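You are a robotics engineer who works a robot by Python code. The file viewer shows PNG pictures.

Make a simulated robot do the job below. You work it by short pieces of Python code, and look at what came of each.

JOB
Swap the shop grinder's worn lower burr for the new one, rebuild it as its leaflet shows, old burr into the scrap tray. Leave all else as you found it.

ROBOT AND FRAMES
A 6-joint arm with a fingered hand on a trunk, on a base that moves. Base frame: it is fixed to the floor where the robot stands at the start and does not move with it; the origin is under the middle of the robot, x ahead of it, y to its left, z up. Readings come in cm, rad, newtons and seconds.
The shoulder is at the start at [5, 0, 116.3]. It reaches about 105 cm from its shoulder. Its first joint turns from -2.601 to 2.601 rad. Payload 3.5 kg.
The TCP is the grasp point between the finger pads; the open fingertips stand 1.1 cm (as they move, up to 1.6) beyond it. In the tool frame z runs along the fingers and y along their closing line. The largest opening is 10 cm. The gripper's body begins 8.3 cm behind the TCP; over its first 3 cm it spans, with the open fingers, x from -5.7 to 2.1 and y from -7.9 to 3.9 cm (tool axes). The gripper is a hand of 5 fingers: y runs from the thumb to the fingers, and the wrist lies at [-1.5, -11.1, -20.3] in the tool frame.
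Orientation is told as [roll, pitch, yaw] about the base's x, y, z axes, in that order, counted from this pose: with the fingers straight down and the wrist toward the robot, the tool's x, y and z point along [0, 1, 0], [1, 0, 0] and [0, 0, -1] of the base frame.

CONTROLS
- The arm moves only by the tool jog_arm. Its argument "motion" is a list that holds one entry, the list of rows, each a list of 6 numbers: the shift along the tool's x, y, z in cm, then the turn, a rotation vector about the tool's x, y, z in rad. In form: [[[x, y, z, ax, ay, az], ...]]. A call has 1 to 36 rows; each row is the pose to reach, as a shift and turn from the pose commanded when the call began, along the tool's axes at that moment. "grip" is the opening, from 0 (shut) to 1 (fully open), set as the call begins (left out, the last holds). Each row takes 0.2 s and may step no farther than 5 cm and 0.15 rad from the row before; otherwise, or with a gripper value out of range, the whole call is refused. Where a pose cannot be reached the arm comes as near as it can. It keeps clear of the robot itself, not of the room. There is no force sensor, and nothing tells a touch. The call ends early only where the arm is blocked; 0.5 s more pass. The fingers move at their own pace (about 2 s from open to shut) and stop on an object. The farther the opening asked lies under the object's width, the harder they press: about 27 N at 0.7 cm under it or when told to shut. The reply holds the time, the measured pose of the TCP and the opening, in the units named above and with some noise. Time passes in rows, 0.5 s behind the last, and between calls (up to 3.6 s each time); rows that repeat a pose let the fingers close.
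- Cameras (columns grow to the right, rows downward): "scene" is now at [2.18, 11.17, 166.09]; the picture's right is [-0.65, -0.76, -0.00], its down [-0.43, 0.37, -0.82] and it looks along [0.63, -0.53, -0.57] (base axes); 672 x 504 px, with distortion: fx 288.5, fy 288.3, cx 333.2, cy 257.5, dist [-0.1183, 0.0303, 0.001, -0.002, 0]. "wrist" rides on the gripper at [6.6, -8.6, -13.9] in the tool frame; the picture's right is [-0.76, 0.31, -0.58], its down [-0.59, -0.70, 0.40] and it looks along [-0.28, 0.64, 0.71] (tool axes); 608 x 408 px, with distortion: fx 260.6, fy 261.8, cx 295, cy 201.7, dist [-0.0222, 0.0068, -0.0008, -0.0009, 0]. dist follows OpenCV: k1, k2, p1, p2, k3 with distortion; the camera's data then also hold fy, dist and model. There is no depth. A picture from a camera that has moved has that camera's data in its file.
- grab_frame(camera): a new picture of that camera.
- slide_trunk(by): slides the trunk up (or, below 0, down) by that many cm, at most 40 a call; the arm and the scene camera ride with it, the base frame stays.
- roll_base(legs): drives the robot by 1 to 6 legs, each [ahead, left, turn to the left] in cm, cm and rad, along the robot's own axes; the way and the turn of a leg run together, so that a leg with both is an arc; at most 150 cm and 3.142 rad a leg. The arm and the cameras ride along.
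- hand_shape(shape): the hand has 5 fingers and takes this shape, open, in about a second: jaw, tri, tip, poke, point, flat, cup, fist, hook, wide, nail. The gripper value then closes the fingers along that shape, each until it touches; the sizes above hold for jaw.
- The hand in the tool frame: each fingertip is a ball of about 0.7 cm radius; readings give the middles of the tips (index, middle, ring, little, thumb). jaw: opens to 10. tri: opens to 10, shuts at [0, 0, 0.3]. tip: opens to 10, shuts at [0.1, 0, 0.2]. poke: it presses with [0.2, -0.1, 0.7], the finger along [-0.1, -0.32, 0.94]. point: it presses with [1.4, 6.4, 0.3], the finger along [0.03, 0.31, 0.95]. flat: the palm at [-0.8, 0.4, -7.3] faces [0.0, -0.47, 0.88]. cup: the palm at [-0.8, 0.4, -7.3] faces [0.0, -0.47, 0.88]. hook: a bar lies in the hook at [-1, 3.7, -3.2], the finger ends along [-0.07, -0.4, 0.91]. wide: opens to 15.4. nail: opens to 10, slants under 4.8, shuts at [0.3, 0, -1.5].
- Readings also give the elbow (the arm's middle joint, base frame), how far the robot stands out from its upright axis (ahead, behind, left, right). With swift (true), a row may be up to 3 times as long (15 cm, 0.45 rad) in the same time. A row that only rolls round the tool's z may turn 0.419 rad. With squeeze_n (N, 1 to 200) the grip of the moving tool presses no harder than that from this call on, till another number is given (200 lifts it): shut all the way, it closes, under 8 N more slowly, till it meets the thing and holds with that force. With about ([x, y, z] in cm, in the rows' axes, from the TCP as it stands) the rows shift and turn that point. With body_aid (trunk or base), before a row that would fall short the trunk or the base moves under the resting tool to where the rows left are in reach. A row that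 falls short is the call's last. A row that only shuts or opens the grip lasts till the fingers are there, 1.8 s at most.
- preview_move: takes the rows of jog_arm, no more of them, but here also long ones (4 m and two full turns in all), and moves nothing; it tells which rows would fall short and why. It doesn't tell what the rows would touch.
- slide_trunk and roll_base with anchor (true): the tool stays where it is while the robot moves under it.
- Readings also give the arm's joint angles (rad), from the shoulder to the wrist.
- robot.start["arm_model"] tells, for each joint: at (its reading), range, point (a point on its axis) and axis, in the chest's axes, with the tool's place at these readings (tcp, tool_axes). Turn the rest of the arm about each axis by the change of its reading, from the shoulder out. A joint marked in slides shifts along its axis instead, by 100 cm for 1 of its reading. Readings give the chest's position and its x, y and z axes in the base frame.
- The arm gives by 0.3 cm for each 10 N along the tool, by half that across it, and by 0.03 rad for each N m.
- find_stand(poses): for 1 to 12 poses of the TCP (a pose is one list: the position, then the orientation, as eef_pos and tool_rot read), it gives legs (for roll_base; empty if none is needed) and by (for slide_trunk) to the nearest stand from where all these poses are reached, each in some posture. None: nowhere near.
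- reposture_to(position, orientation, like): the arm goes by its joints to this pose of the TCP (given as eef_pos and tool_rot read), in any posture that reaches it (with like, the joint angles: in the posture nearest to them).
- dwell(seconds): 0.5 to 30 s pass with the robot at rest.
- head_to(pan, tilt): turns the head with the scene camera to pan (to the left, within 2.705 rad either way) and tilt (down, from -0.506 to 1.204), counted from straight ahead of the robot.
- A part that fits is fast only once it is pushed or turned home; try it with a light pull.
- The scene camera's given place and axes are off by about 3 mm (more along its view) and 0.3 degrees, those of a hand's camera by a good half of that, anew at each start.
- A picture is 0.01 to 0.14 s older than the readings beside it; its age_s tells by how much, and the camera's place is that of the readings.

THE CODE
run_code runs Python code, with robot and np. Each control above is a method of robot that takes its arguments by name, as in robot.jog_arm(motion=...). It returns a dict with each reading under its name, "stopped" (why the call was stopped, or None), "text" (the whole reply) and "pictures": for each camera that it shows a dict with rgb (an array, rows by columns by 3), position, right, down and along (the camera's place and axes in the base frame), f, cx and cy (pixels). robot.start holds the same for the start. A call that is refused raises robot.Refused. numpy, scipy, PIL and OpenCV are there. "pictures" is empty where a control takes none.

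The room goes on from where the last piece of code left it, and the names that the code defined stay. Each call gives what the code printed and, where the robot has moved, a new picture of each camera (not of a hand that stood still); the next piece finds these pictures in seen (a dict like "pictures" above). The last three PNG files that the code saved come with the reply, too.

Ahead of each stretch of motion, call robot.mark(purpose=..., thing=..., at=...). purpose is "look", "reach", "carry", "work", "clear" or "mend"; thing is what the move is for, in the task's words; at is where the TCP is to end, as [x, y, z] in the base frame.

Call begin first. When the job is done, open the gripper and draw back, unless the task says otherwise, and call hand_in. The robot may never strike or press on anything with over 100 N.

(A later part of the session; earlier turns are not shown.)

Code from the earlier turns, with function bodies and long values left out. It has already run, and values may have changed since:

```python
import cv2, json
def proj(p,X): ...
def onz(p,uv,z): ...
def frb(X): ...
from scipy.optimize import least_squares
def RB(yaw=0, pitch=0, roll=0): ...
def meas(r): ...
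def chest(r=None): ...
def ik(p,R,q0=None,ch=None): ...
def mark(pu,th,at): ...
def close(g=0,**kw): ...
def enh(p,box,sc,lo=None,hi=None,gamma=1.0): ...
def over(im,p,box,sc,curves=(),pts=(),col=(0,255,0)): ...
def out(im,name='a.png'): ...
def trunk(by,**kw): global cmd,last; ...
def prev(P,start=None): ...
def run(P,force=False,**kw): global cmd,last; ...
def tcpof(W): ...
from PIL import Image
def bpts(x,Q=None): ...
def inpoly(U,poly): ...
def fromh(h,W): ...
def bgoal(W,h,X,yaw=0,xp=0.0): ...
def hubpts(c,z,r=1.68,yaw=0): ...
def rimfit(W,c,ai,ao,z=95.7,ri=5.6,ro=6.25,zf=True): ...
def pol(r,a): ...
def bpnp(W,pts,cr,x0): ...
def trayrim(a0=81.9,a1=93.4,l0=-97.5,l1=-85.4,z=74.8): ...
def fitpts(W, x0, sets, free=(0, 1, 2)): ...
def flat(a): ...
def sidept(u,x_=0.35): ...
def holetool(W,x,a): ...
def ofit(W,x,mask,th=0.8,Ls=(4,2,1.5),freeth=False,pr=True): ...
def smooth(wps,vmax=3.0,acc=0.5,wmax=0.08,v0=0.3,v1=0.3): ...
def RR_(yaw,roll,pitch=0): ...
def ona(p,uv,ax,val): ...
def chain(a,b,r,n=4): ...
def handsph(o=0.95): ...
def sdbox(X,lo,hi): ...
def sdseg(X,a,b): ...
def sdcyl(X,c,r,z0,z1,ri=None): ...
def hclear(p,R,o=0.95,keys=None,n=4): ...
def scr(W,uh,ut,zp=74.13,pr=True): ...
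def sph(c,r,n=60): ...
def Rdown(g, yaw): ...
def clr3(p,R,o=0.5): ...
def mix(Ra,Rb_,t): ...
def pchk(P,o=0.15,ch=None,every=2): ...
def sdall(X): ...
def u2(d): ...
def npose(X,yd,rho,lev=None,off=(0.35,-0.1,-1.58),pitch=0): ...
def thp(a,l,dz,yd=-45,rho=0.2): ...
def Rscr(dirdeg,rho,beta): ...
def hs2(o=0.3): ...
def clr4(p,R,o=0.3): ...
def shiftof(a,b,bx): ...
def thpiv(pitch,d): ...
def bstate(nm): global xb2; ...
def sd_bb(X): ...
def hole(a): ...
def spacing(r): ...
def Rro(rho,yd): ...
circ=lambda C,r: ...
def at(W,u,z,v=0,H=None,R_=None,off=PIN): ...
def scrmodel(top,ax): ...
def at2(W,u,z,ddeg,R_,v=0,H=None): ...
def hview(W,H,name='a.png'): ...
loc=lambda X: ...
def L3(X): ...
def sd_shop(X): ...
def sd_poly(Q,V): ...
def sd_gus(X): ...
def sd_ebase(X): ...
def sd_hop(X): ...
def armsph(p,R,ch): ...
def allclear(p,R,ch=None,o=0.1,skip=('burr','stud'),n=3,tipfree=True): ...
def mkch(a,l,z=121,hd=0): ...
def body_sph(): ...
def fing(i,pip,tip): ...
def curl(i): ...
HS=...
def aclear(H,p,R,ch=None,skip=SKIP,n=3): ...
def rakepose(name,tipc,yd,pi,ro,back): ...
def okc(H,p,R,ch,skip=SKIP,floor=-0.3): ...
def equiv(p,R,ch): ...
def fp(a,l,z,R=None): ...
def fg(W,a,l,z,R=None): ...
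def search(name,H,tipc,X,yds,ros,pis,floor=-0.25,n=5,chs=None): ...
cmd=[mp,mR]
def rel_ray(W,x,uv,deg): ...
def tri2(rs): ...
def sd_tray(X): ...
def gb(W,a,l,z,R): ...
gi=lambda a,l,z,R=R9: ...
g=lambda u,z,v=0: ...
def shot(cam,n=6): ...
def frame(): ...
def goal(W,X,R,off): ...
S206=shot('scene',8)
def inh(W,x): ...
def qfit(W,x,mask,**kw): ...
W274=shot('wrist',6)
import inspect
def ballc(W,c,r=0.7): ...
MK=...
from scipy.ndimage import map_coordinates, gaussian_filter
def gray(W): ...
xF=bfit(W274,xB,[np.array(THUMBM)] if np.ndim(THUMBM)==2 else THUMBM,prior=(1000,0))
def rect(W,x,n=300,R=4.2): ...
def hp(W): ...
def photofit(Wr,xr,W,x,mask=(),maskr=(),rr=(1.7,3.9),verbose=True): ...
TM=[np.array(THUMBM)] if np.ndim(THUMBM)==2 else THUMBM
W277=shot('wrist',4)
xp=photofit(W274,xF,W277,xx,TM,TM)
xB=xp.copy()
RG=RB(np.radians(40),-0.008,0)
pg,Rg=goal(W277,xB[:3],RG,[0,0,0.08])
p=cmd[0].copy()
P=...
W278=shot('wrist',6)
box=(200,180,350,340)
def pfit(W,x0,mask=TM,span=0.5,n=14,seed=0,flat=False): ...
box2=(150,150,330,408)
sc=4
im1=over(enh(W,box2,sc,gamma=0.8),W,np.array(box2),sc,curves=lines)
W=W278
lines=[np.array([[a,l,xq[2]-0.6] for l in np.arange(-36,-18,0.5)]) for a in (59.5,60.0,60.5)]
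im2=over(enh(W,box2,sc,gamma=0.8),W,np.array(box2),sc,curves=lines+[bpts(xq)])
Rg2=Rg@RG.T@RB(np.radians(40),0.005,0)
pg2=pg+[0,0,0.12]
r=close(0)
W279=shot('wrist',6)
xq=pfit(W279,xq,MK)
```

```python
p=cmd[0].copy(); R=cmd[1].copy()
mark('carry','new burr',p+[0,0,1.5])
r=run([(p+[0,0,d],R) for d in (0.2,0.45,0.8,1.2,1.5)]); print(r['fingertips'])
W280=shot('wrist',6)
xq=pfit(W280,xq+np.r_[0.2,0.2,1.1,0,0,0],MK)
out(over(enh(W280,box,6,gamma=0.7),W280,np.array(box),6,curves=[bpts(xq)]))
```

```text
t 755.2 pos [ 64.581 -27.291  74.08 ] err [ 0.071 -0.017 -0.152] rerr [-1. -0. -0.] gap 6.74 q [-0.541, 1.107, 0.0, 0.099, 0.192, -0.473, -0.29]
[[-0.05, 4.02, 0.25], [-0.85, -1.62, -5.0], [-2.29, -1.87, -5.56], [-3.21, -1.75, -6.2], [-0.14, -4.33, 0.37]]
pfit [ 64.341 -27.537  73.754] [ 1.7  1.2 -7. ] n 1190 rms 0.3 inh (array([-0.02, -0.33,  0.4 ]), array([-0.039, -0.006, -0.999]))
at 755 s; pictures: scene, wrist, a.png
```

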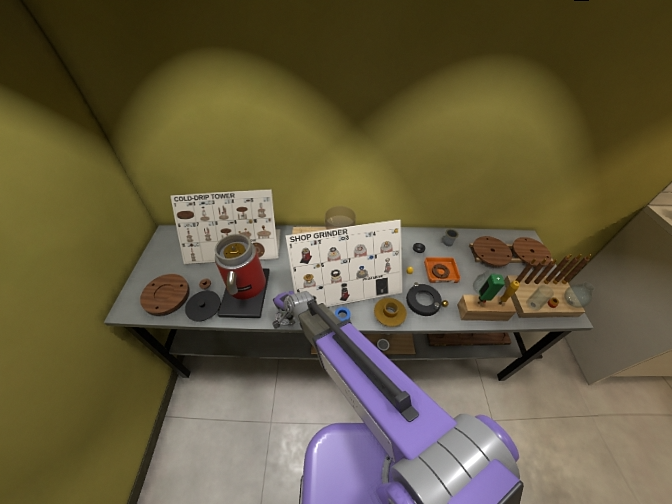

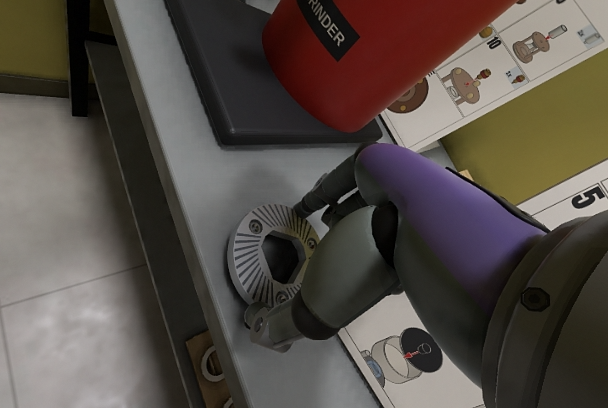

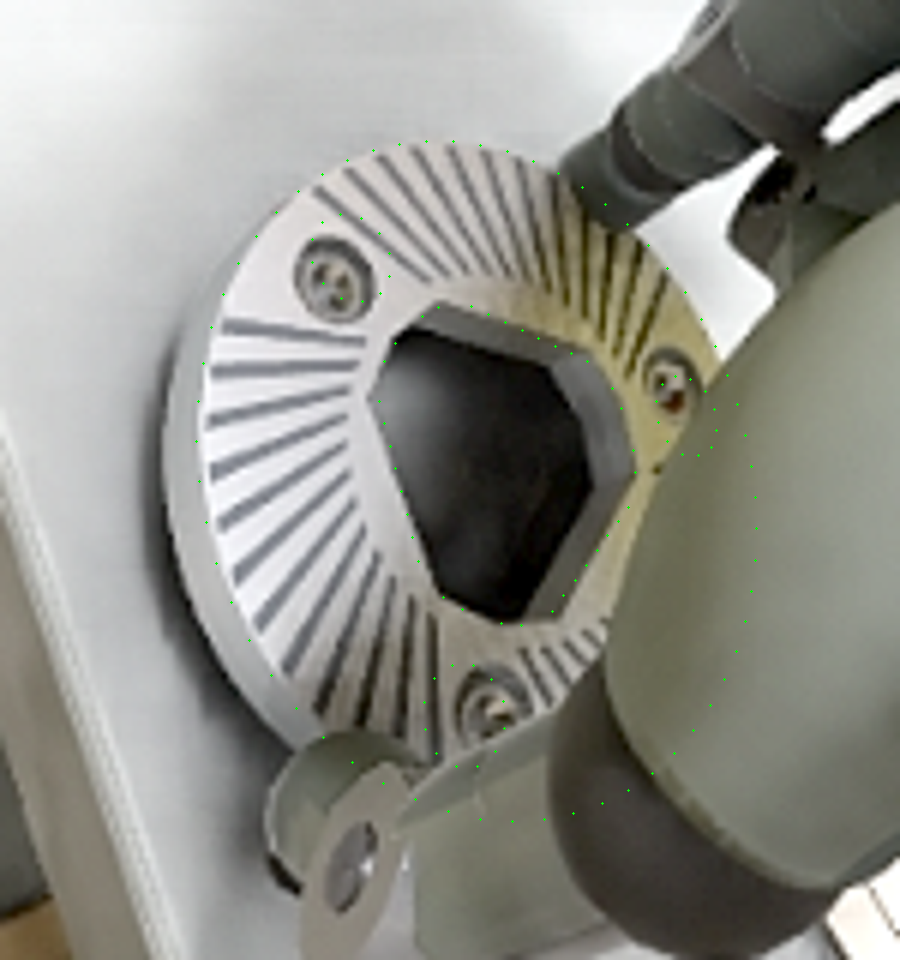

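```python
r=robot.dwell(seconds=4); last=r; print(r['fingertips'],r['finger_gap'])
W281=shot('wrist',6)
xq=pfit(W281,xq,MK,span=0.2)
out(np.hstack([enh(W280,box,4.6,gamma=0.7),enh(W281,box,4.6,gamma=0.7)]))
```

```text
[[-0.05, 4.02, 0.25], [-0.85, -1.62, -5.0], [-2.29, -1.87, -5.56], [-3.21, -1.75, -6.2], [-0.14, -4.33, 0.37]] 6.74
pfit [ 64.16  -27.704  73.711] [ 1.6  1.2 -7. ] n 1096 rms 0.3 inh (array([-0.01, -0.34,  0.38]), array([-0.037, -0.007, -0.999]))
at 759 s; pictures: scene, wrist, a.png
```

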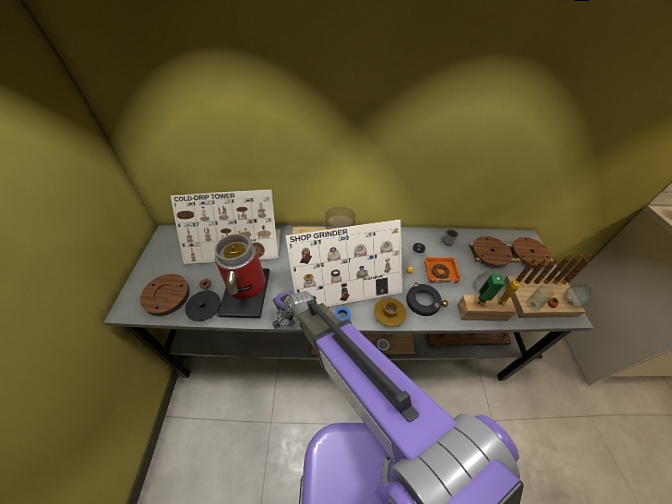

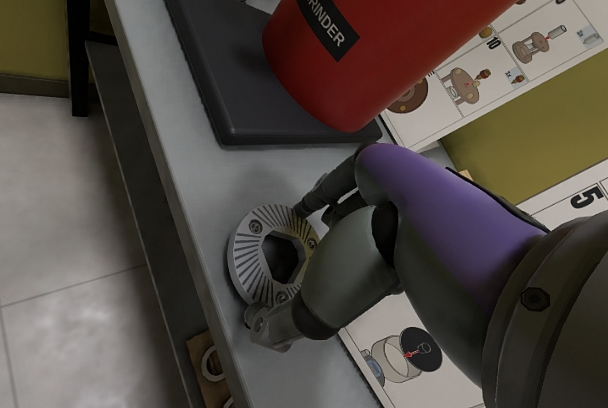

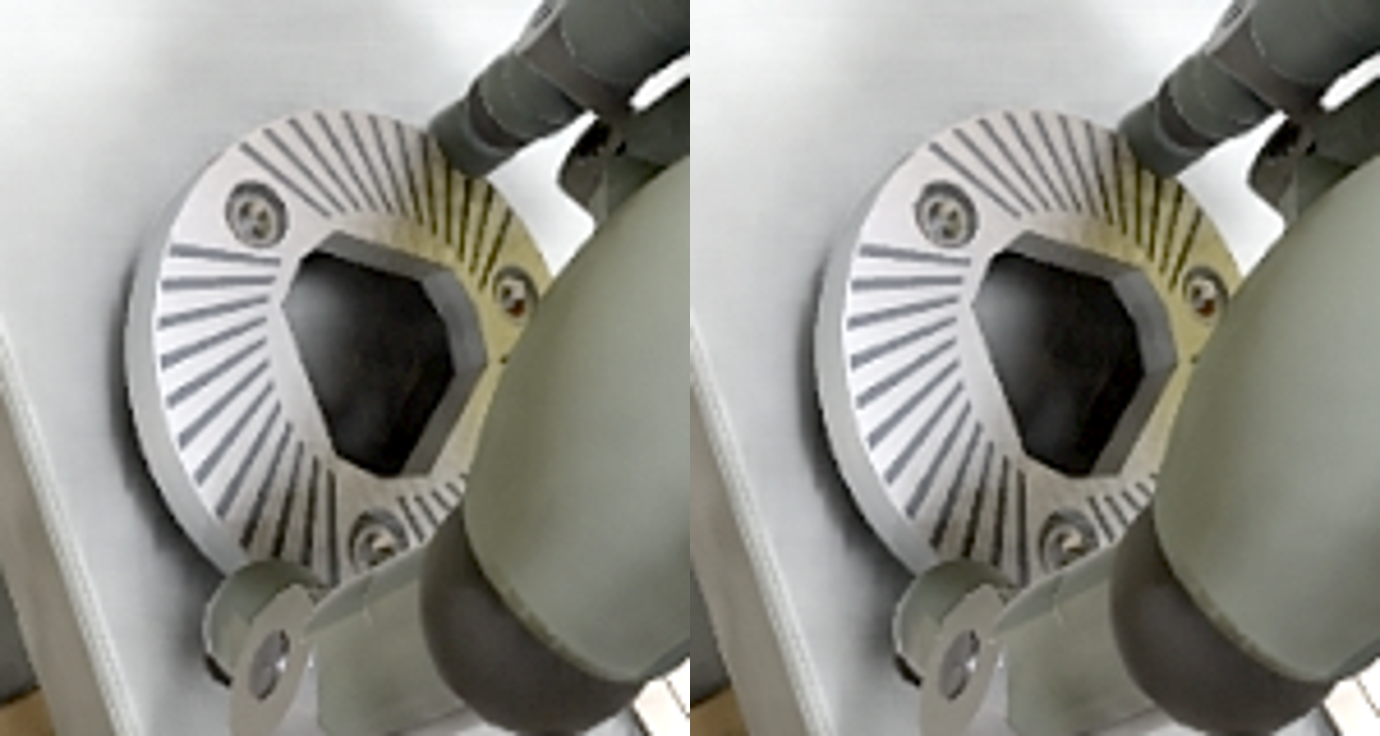

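```python
OFFB=np.array([-0.02,-0.33,0.39])
R47=RB(np.radians(47),0.0,0)
wps=[((64.7,-27.0,80),cmd[1]),((66.0,-25.3,90.5),RB(np.radians(42),0.003,0)),((69.0,-21.5,97.6),RB(np.radians(45),0,0)),((74.2,-15.1,99.4),R47)]
P=smooth(wps,vmax=2.0,acc=0.25,v0=0.25,v1=0.25); print(len(P))
for p_,R_ in P[::4]+[P[-1]]: print(p_.round(1),aclear(HS['tri'],p_,R_,skip=('burr','bench'),n=2))
print(prev(P))
```

```text
24
[ 64.5 -27.3  74.6] [(1.1, 'shop', [-4.0, 2.0, -5.0]), (1.6, 'bb', [0.0, -6.0, 0.0])]
[ 64.6 -27.1  78.3] [(2.5, 'shop', [-4.0, 2.0, -5.0]), (4.7, 'bb', [0.0, -6.0, 0.0])]
[ 65.2 -26.4  85.3] [(5.3, 'shop', [-4.0, 2.0, -5.0]), (7.3, 'body', [1.0, 5.0, -4.0])]
[ 66.5 -24.6  92.6] [(5.1, 'body', [1.0, 5.0, -4.0]), (6.3, 'rim', [1.0, 5.0, -4.0])]
[ 69.7 -20.6  98.1] [(2.2, 'rim', [-1.0, 6.0, 0.0]), (4.3, 'body', [-1.0, 6.0, 0.0])]
[ 73.1 -16.5  99.3] [(3.3, 'rim', [-1.0, 6.0, 0.0]), (3.7, 'stud', [-1.0, 6.0, 0.0])]
[ 74.2 -15.1  99.4] [(3.1, 'stud', [-1.0, 6.0, 0.0]), (4.3, 'rim', [-1.0, 6.0, 0.0])]
(True, 'every row is in reach\nfingertips at the last pose, as now bent (base frame): [[70.3, -33.5, 99.1], [65.9, -37.1, 104.4], [66.4, -38.5, 104.9], [67.0, -39.2, 105.6], [63.1, -37.8, 99.1]]')
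at 759 s; pictures: scene, wrist
```

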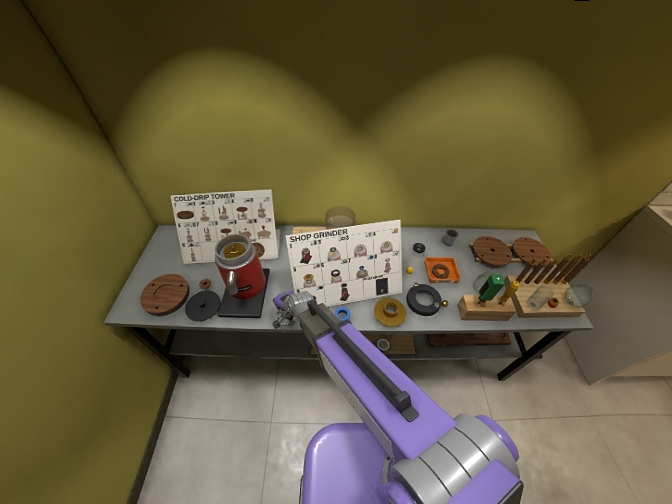

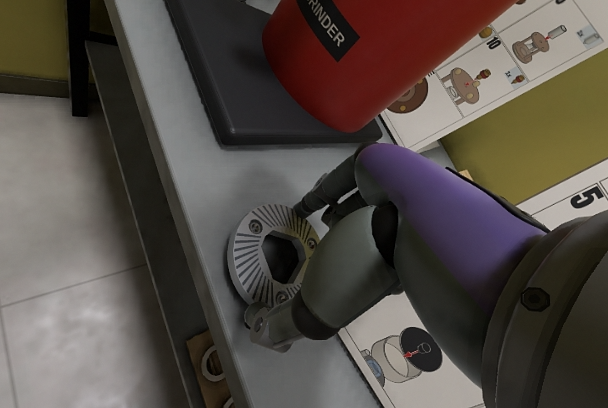

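```python
mark('carry','new burr',(78.44,-9.94,94.8))
r=run(P); print(r['fingertips'])
W282=shot('wrist',6)
pt,Rt=tcpof(W282)
xq=pfit(W282,np.r_[pt+Rt@OFFB,0.02,0.02,0],MK,span=0.3)
box3=(170,90,370,340)
out(enh(W282,box3,4,gamma=0.7))
```

```text
t 764.5 pos [ 74.347 -15.084  99.31 ] err [ 0.147  0.016 -0.09 ] rerr [-0.  3. -3.] gap 2.52 q [-0.599, 1.56, 0.0, 0.192, 0.157, -0.932, -0.26]
[[0.08, 1.74, 0.35], [-0.89, -1.17, -3.3], [-2.37, -1.64, -4.1], [-3.36, -1.62, -4.93], [0.01, -2.2, 0.23]]
pfit [ 75.222 -14.819  97.85 ] [  8.4 -11.3   6.2] n 1156 rms 1.21 inh (array([-0.59,  0.92,  1.58]), array([ 0.045, -0.245, -0.968]))
at 765 s; pictures: scene, wrist, a.png
```

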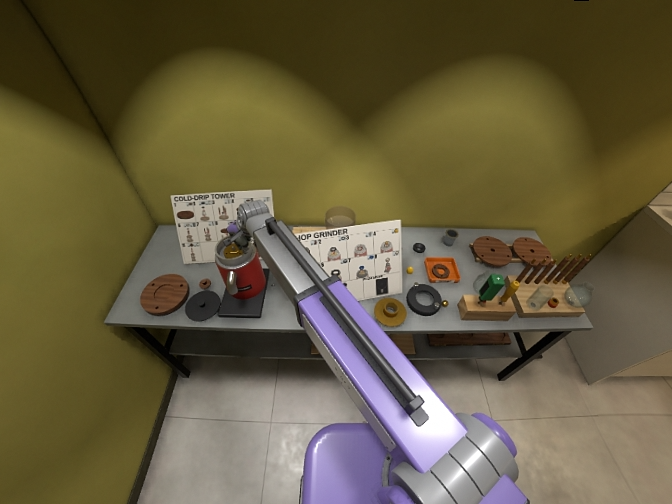

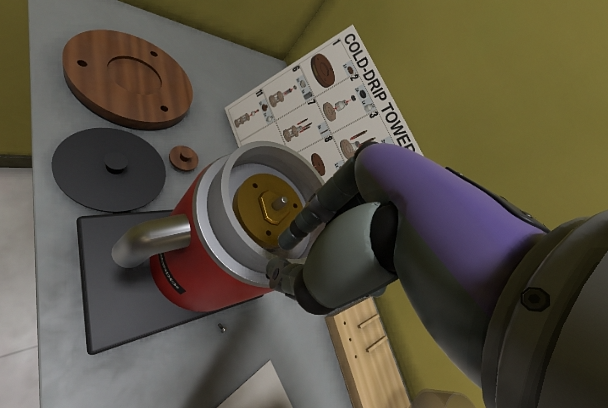

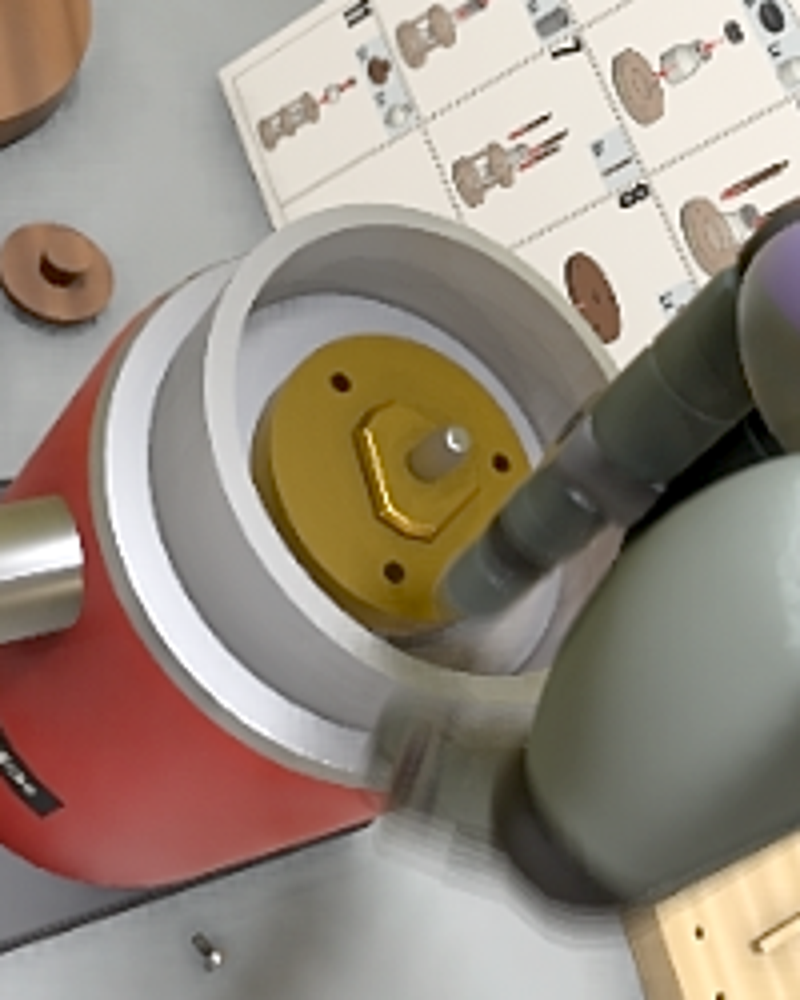

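```python
S207=shot('scene',8); W283=shot('wrist',6)
out(enh(S207,(90,180,450,480),3.2,gamma=0.8),'a.png')
out(enh(W283,(0,150,420,408),3,gamma=0.7),'b.png')
```

```text
at 768 s; pictures: a.png, b.png
```

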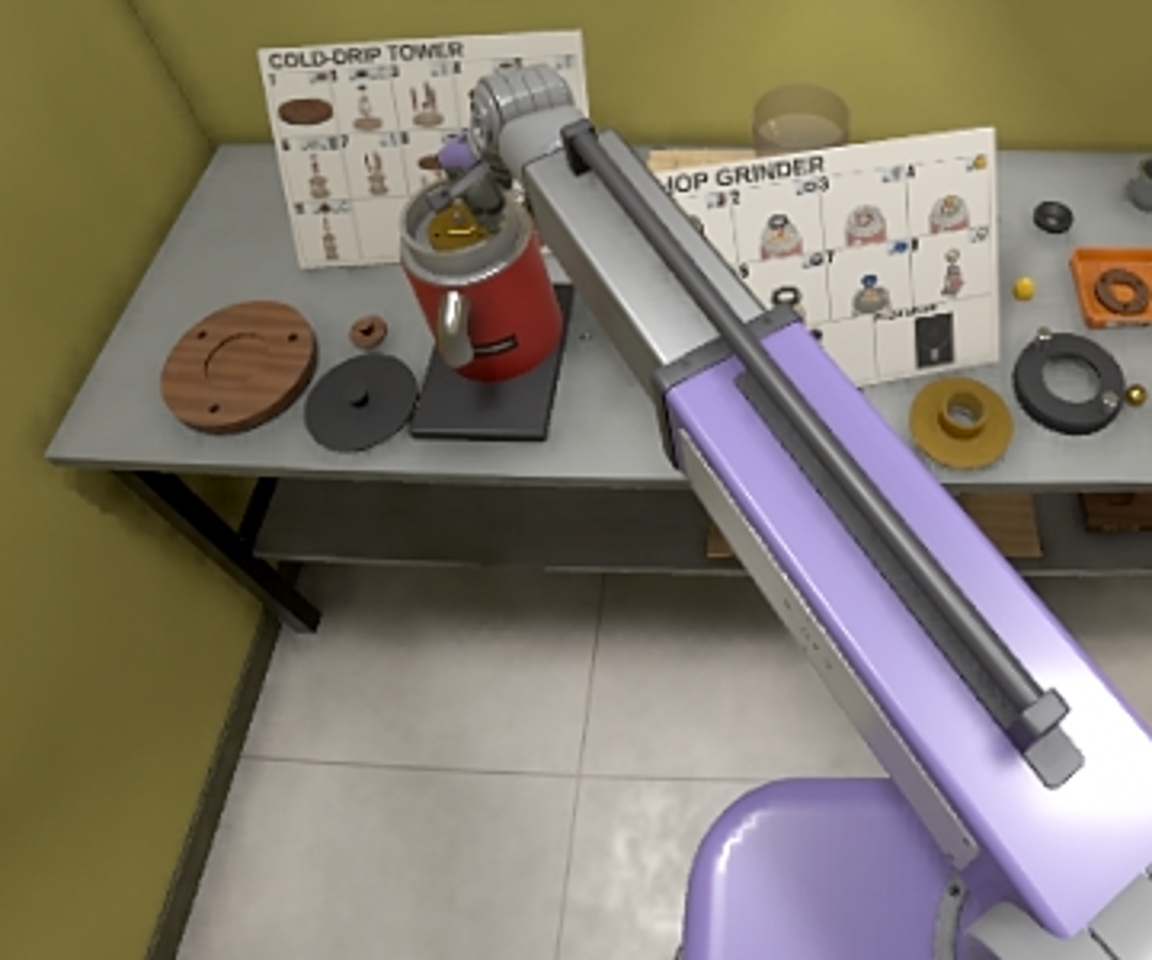

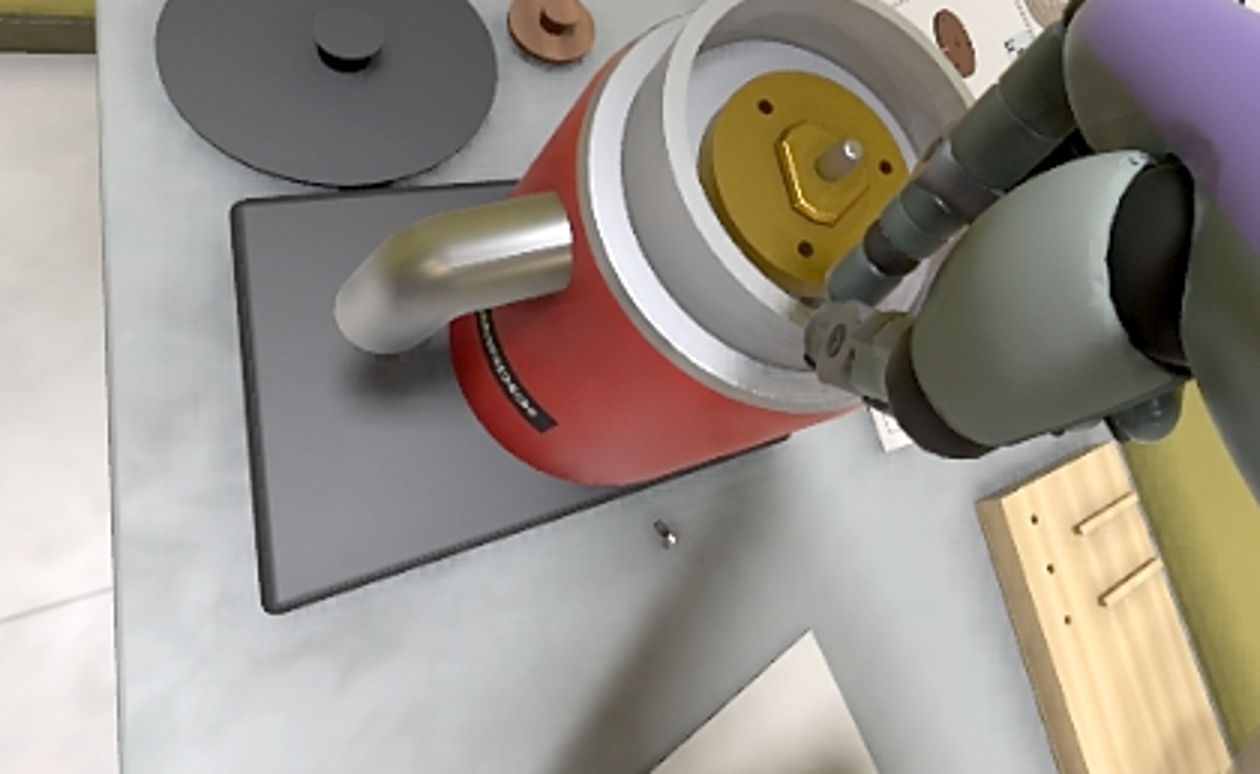

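```python
out(enh(S207,(320,200,672,504),3.3,gamma=0.8),'a.png')
S_=S206
d=np.abs(S207['rgb'].astype(float)-S_['rgb'].astype(float)).mean(2)
out(np.array(Image.fromarray((d*5).clip(0,255).astype(np.uint8)).resize((1344,1008))),'b.png')
print(S207['position'],S206['position'],S207['along'],S206['along'])
```

```text
[ 10.95 -45.66 168.13] [ 10.893 -45.677 168.14 ] [ 0.659  0.007 -0.752] [ 0.659  0.007 -0.752]
at 768 s; pictures: a.png, b.png
```

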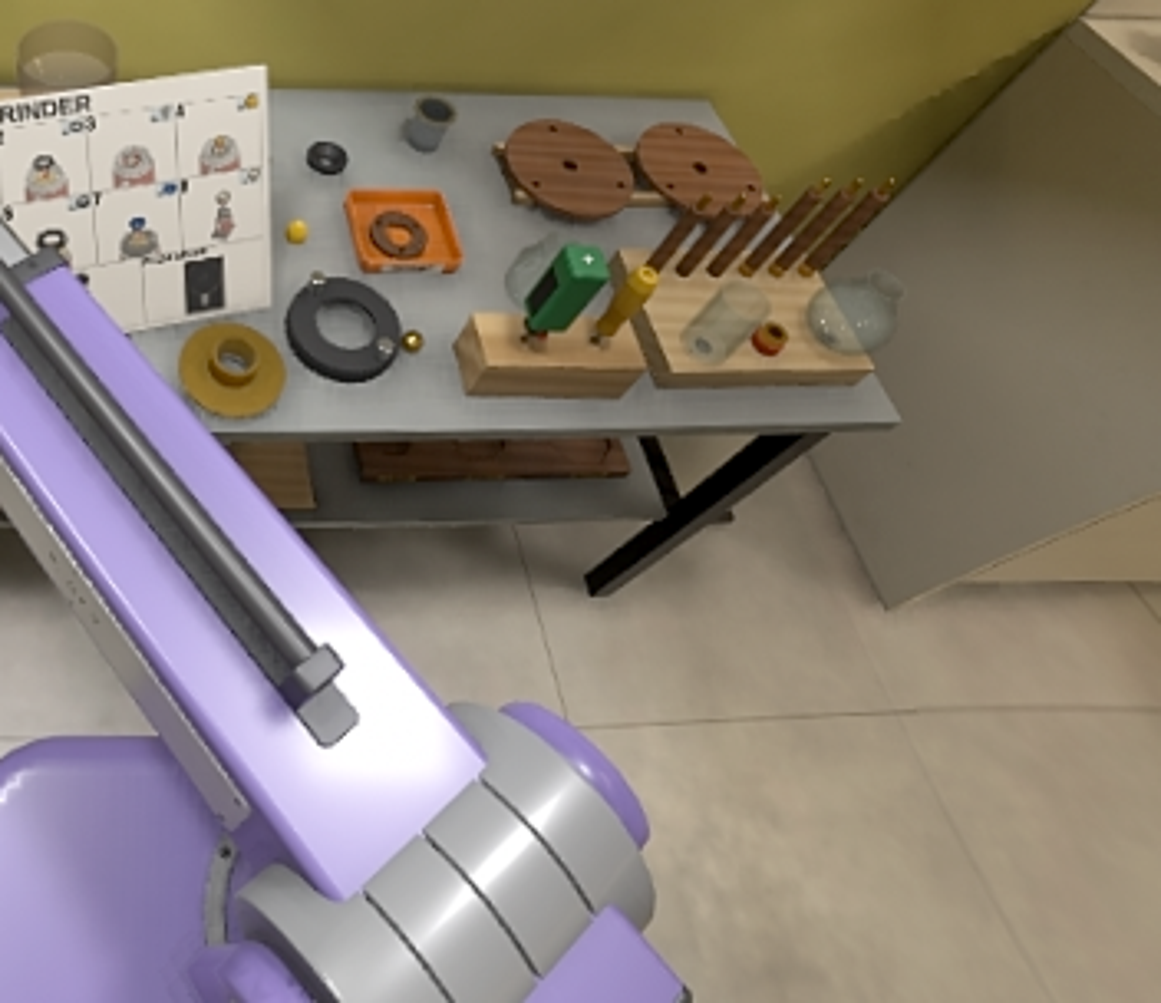

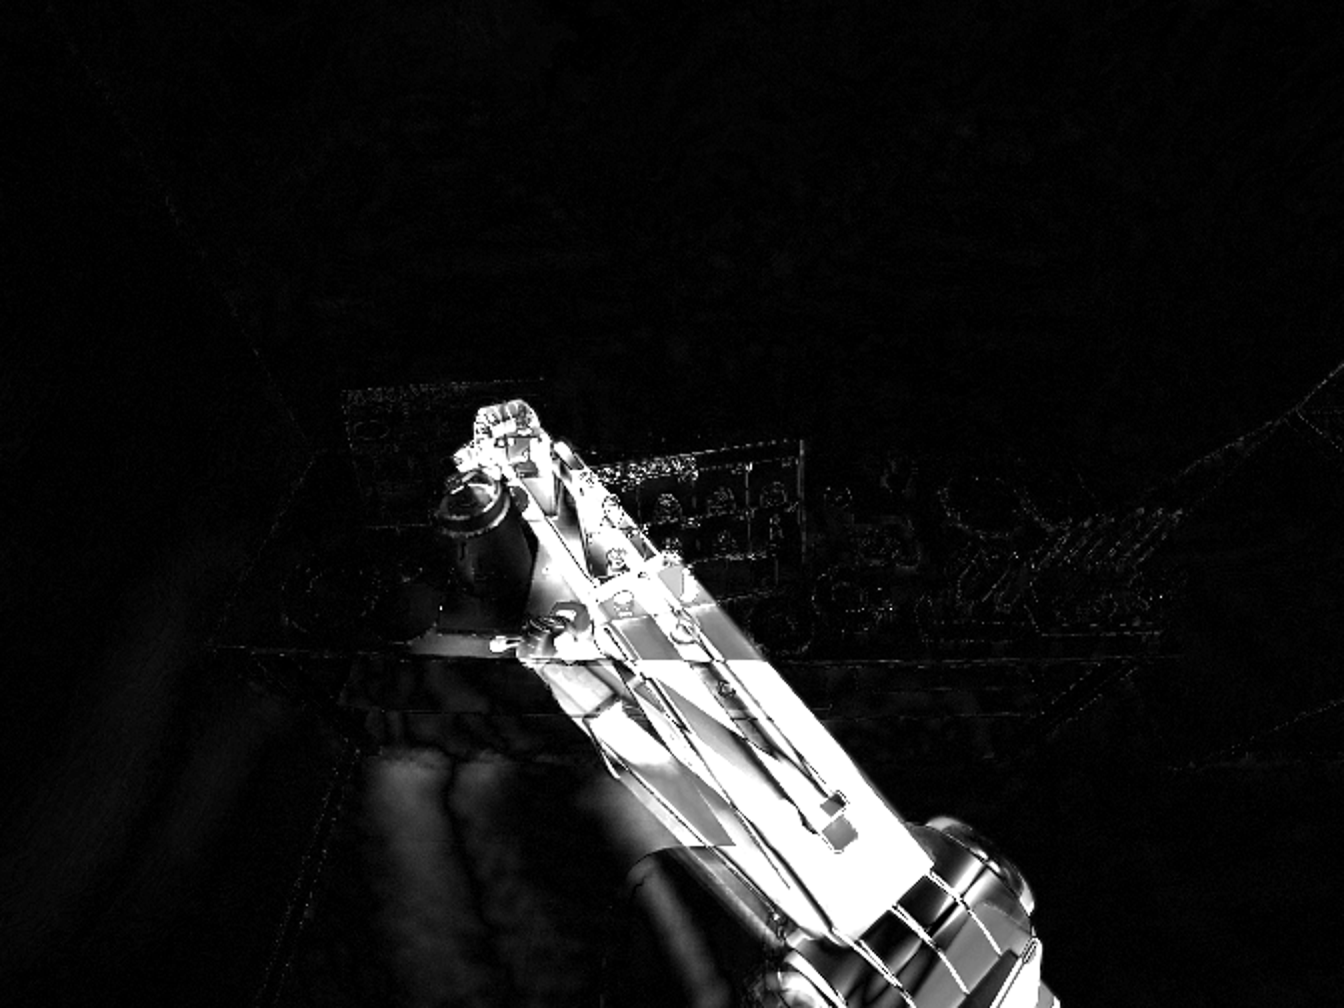

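```python
Rl=RB(np.radians(35),0,0)
wps=[((72.5,-24,103.5),RB(np.radians(42),0,0)),((71,-42,104.5),Rl)]
P=smooth(wps,vmax=4,acc=1.0,v0=0.8,v1=0.8)
print(len(P),[aclear(HS['tri'],p_,R_,skip=('burr','bench'),n=1) for p_,R_ in P[::2]])
mark('look','new burr',wps[-1][0])
r=run(P,grip=0.5)
W284=shot('wrist',6); S208=shot('scene',6)
out(enh(W284,(0,100,420,408),3,gamma=0.7),'a.png')
out(enh(S208,(90,180,450,480),3.2,gamma=0.8),'b.png')
```

```text
10 [[(4.1, 'rim', [-1.0, 6.0, 0.0])], [(5.9, 'rim', [-1.0, 6.0, 0.0])], [(6.5, 'shop', [-1.0, 6.0, 0.0])], [(7.3, 'shop', [-1.0, 6.0, 0.0])], [(8.5, 'shop', [-1.0, 6.0, 0.0])]]
t 770.2 pos [ 71.314 -41.921 104.49 ] err [ 0.314  0.079 -0.01 ] rerr [5. 2. 1.] gap 5.05 q [-0.244, 1.655, 0.0, 0.042, 0.248, -1.052, -0.41]
at 770 s; pictures: scene, wrist, a.png, b.png
```

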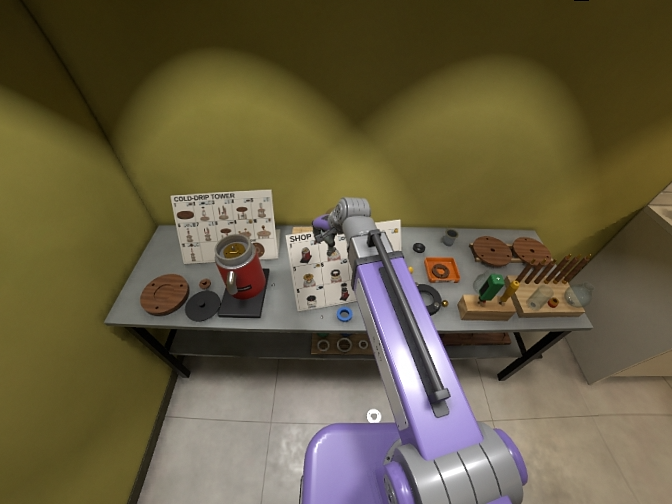

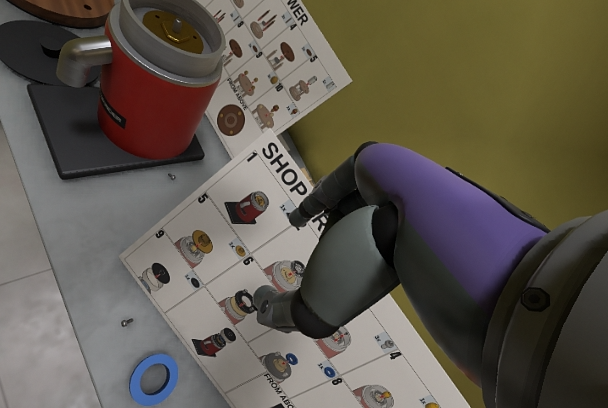

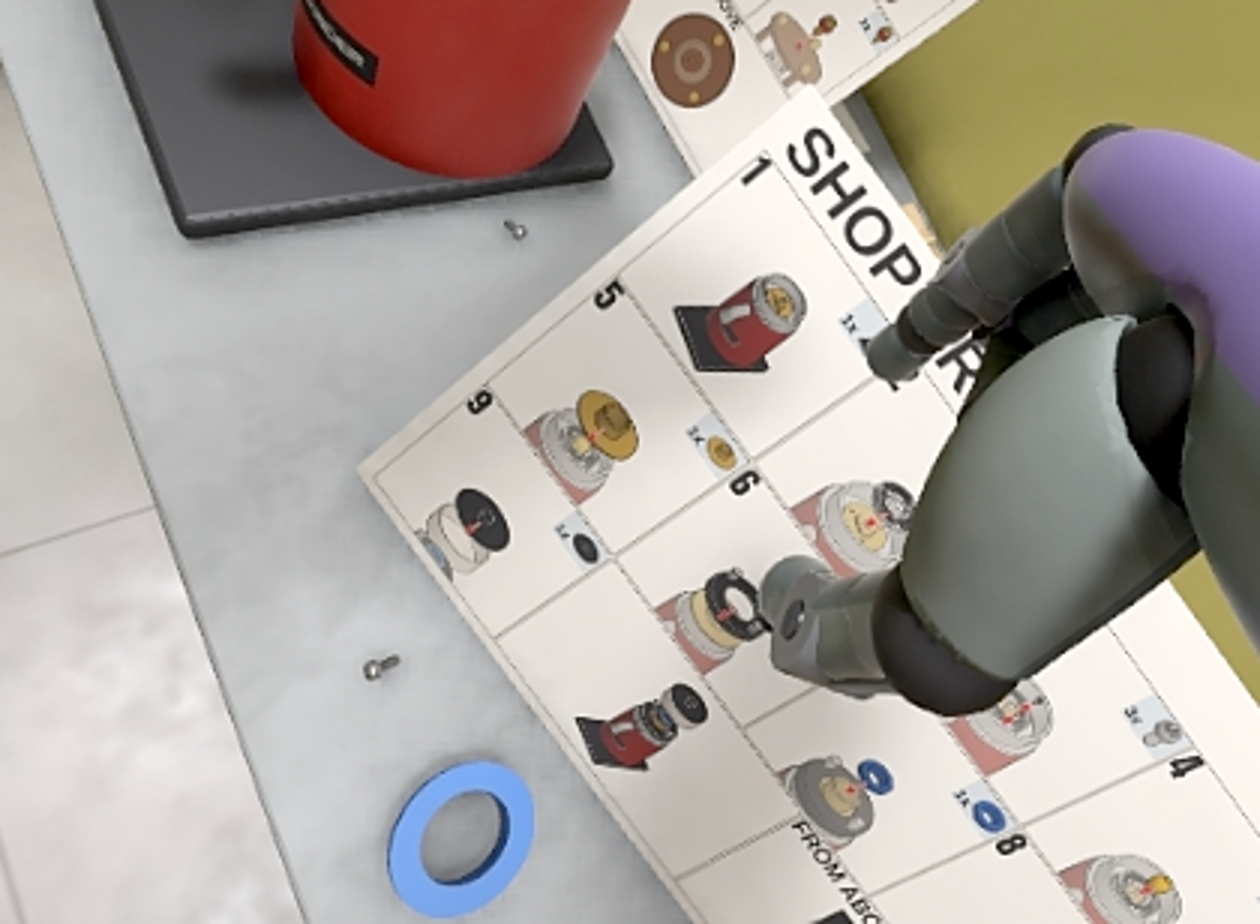

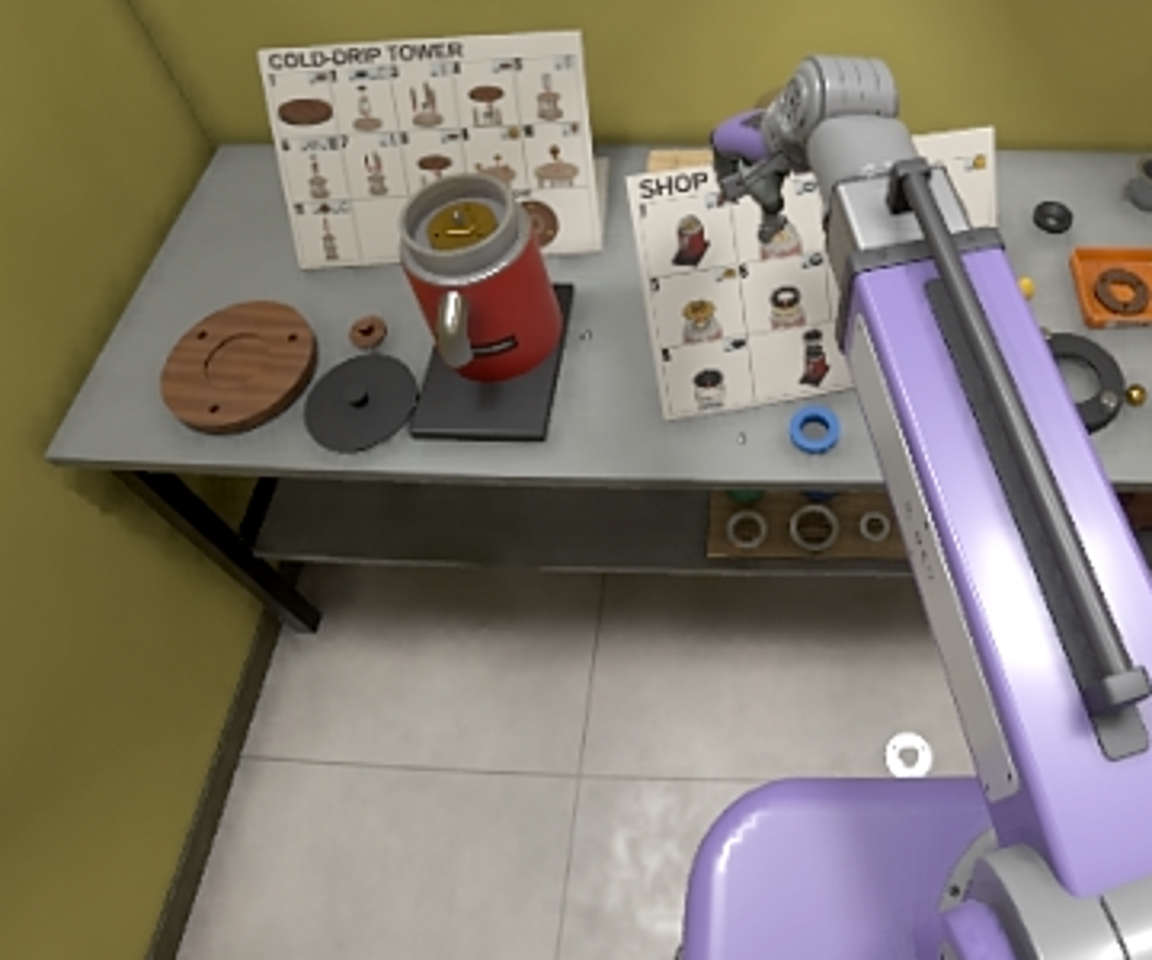

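```python
S208=shot('scene',16)
XBF=onz(S208,(373.6,415.8),0.6); print('burr',XBF)
for uv in [(172,176.5),(126.5,322)]: print(onz(W284,uv,72.35))
out(enh(S208,(250,330,400,440),8,gamma=1.0),'a.png')
out(enh(S208,(150,350,330,504),6.5,gamma=1.0),'b.png')
print(last['text'])
print(robot.start['arm_model'])
def torot(R):
    return None
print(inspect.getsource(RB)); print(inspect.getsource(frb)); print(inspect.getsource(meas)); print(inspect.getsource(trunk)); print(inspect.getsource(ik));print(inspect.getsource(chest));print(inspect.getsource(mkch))
```

```text
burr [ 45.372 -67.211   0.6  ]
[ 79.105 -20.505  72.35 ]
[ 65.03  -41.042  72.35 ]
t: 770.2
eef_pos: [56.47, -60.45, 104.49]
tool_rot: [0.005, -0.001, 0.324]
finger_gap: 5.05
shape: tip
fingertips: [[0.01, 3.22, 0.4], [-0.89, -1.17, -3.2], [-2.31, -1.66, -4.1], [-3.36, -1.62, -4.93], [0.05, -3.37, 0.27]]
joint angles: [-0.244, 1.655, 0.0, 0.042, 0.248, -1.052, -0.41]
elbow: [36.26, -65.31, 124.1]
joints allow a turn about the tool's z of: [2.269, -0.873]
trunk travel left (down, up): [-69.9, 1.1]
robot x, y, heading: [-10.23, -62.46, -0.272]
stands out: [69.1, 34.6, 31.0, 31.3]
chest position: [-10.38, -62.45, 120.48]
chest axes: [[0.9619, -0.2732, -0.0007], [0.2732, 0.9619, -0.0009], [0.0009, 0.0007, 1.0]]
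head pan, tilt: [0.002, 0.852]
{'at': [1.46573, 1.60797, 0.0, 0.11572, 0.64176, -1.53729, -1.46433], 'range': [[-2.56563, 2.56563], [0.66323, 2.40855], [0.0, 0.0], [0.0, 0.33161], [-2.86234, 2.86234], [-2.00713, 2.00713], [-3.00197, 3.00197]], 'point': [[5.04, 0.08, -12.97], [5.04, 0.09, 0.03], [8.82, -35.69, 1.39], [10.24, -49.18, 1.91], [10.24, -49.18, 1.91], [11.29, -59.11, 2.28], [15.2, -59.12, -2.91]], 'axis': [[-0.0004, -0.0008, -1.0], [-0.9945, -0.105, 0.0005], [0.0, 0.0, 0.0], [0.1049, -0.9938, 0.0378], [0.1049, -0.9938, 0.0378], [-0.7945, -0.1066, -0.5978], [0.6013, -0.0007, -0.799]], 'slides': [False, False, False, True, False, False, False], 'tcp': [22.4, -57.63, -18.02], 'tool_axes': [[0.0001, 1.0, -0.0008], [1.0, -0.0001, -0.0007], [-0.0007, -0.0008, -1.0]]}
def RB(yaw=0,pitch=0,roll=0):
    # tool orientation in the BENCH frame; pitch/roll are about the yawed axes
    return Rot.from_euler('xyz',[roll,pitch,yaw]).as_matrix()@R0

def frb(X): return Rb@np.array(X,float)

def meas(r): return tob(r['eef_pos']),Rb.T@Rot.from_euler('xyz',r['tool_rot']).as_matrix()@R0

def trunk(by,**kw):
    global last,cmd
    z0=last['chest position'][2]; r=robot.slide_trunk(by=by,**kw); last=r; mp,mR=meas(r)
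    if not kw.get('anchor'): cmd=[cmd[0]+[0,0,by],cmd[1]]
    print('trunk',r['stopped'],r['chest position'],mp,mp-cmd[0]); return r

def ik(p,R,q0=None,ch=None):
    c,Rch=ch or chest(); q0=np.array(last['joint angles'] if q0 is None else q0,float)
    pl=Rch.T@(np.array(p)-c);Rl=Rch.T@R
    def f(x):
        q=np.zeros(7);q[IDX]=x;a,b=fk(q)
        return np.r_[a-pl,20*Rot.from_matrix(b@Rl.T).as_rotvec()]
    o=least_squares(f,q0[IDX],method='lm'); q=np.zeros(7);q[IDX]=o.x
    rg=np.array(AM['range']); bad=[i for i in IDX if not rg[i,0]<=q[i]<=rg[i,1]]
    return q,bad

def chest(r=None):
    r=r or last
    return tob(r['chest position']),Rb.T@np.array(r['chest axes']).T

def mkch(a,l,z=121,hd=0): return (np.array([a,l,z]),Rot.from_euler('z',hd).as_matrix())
at 770 s; pictures: a.png, b.png
```

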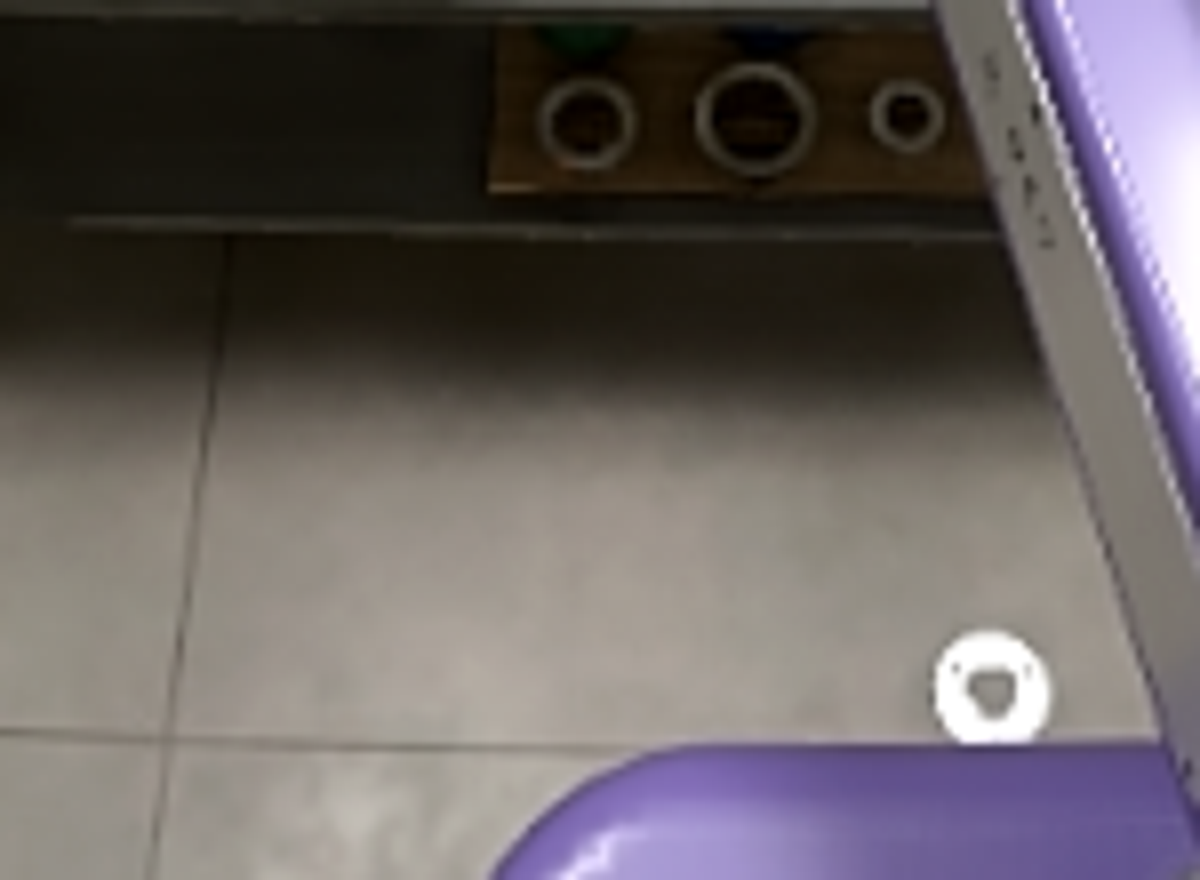

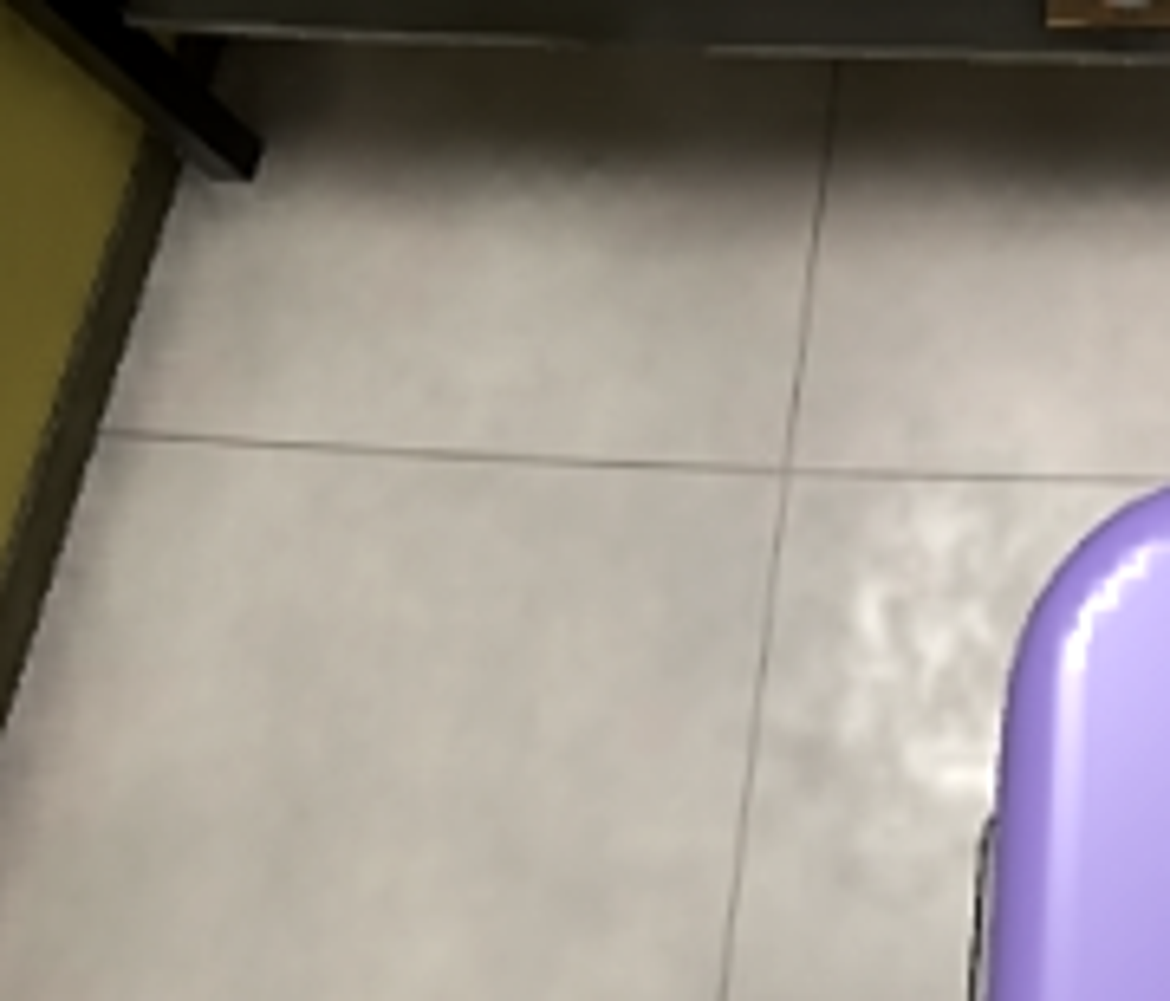

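```python
ks=[k for k in globals() if k[0]=='S' and k[1:].isdigit() and int(k[1:])>=190]
for k in sorted(ks): print(k,globals()[k]['position'],globals()[k]['along'])
def specks(S,thr=6):
    g=gray(S); d=gaussian_filter(g,2.0)-gaussian_filter(g,0.6); return d
def al(S,Sr):
    # align S to Sr by a homography
    a=gray(Sr).astype(np.float32); b=gray(S).astype(np.float32); m=np.full(a.shape,255,np.uint8); m[195:,250:540]=0
    w=np.eye(3,dtype=np.float32); cc,w=cv2.findTransformECC(a,b,w,cv2.MOTION_HOMOGRAPHY,(3,60,1e-6),m,1)
    return cv2.warpPerspective(b,w,a.shape[::-1],flags=cv2.INTER_CUBIC+cv2.WARP_INVERSE_MAP)
b=al(S206,S208); a=gray(S208)
h=lambda g: gaussian_filter(g,0.6)-gaussian_filter(g,2.5)
D=h(a)-h(b)
im=(128+D*8).clip(0,255).astype(np.uint8)
out(np.array(Image.fromarray(im[190:504,100:620]).resize((520*3,314*3),Image.BICUBIC)),'a.png')
a=gray(S207); D=h(a)-h(al(S206,S207)); im=(128+D*8).clip(0,255).astype(np.uint8)
out(np.array(Image.fromarray(im[190:504,100:620]).resize((520*3,314*3),Image.BICUBIC)),'b.png')
```

```text
S197 [  1.542 -21.508 168.73 ] [ 0.659  0.017 -0.752]
S198 [  1.651 -21.486 168.73 ] [ 0.658  0.017 -0.752]
S199 [  1.634 -21.429 168.72 ] [ 0.658  0.016 -0.752]
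S200 [  1.654 -21.496 168.73 ] [ 0.658  0.017 -0.752]
S201 [  1.655 -21.464 168.72 ] [ 0.658  0.016 -0.752]
S202 [ 28.176 -88.846 168.72 ] [ 0.658  0.014 -0.753]
S203 [ 28.177 -88.815 155.93 ] [ 0.658  0.014 -0.753]
S204 [ 28.187 -88.812 155.93 ] [ 0.658  0.014 -0.753]
S205 [ 28.154 -88.842 155.94 ] [ 0.658  0.014 -0.753]
S206 [ 10.893 -45.677 168.14 ] [ 0.659  0.007 -0.752]
S207 [ 10.95 -45.66 168.13] [ 0.659  0.007 -0.752]
S208 [ 10.933 -45.78  168.15 ] [ 0.659  0.008 -0.752]
at 770 s; pictures: a.png, b.png
```

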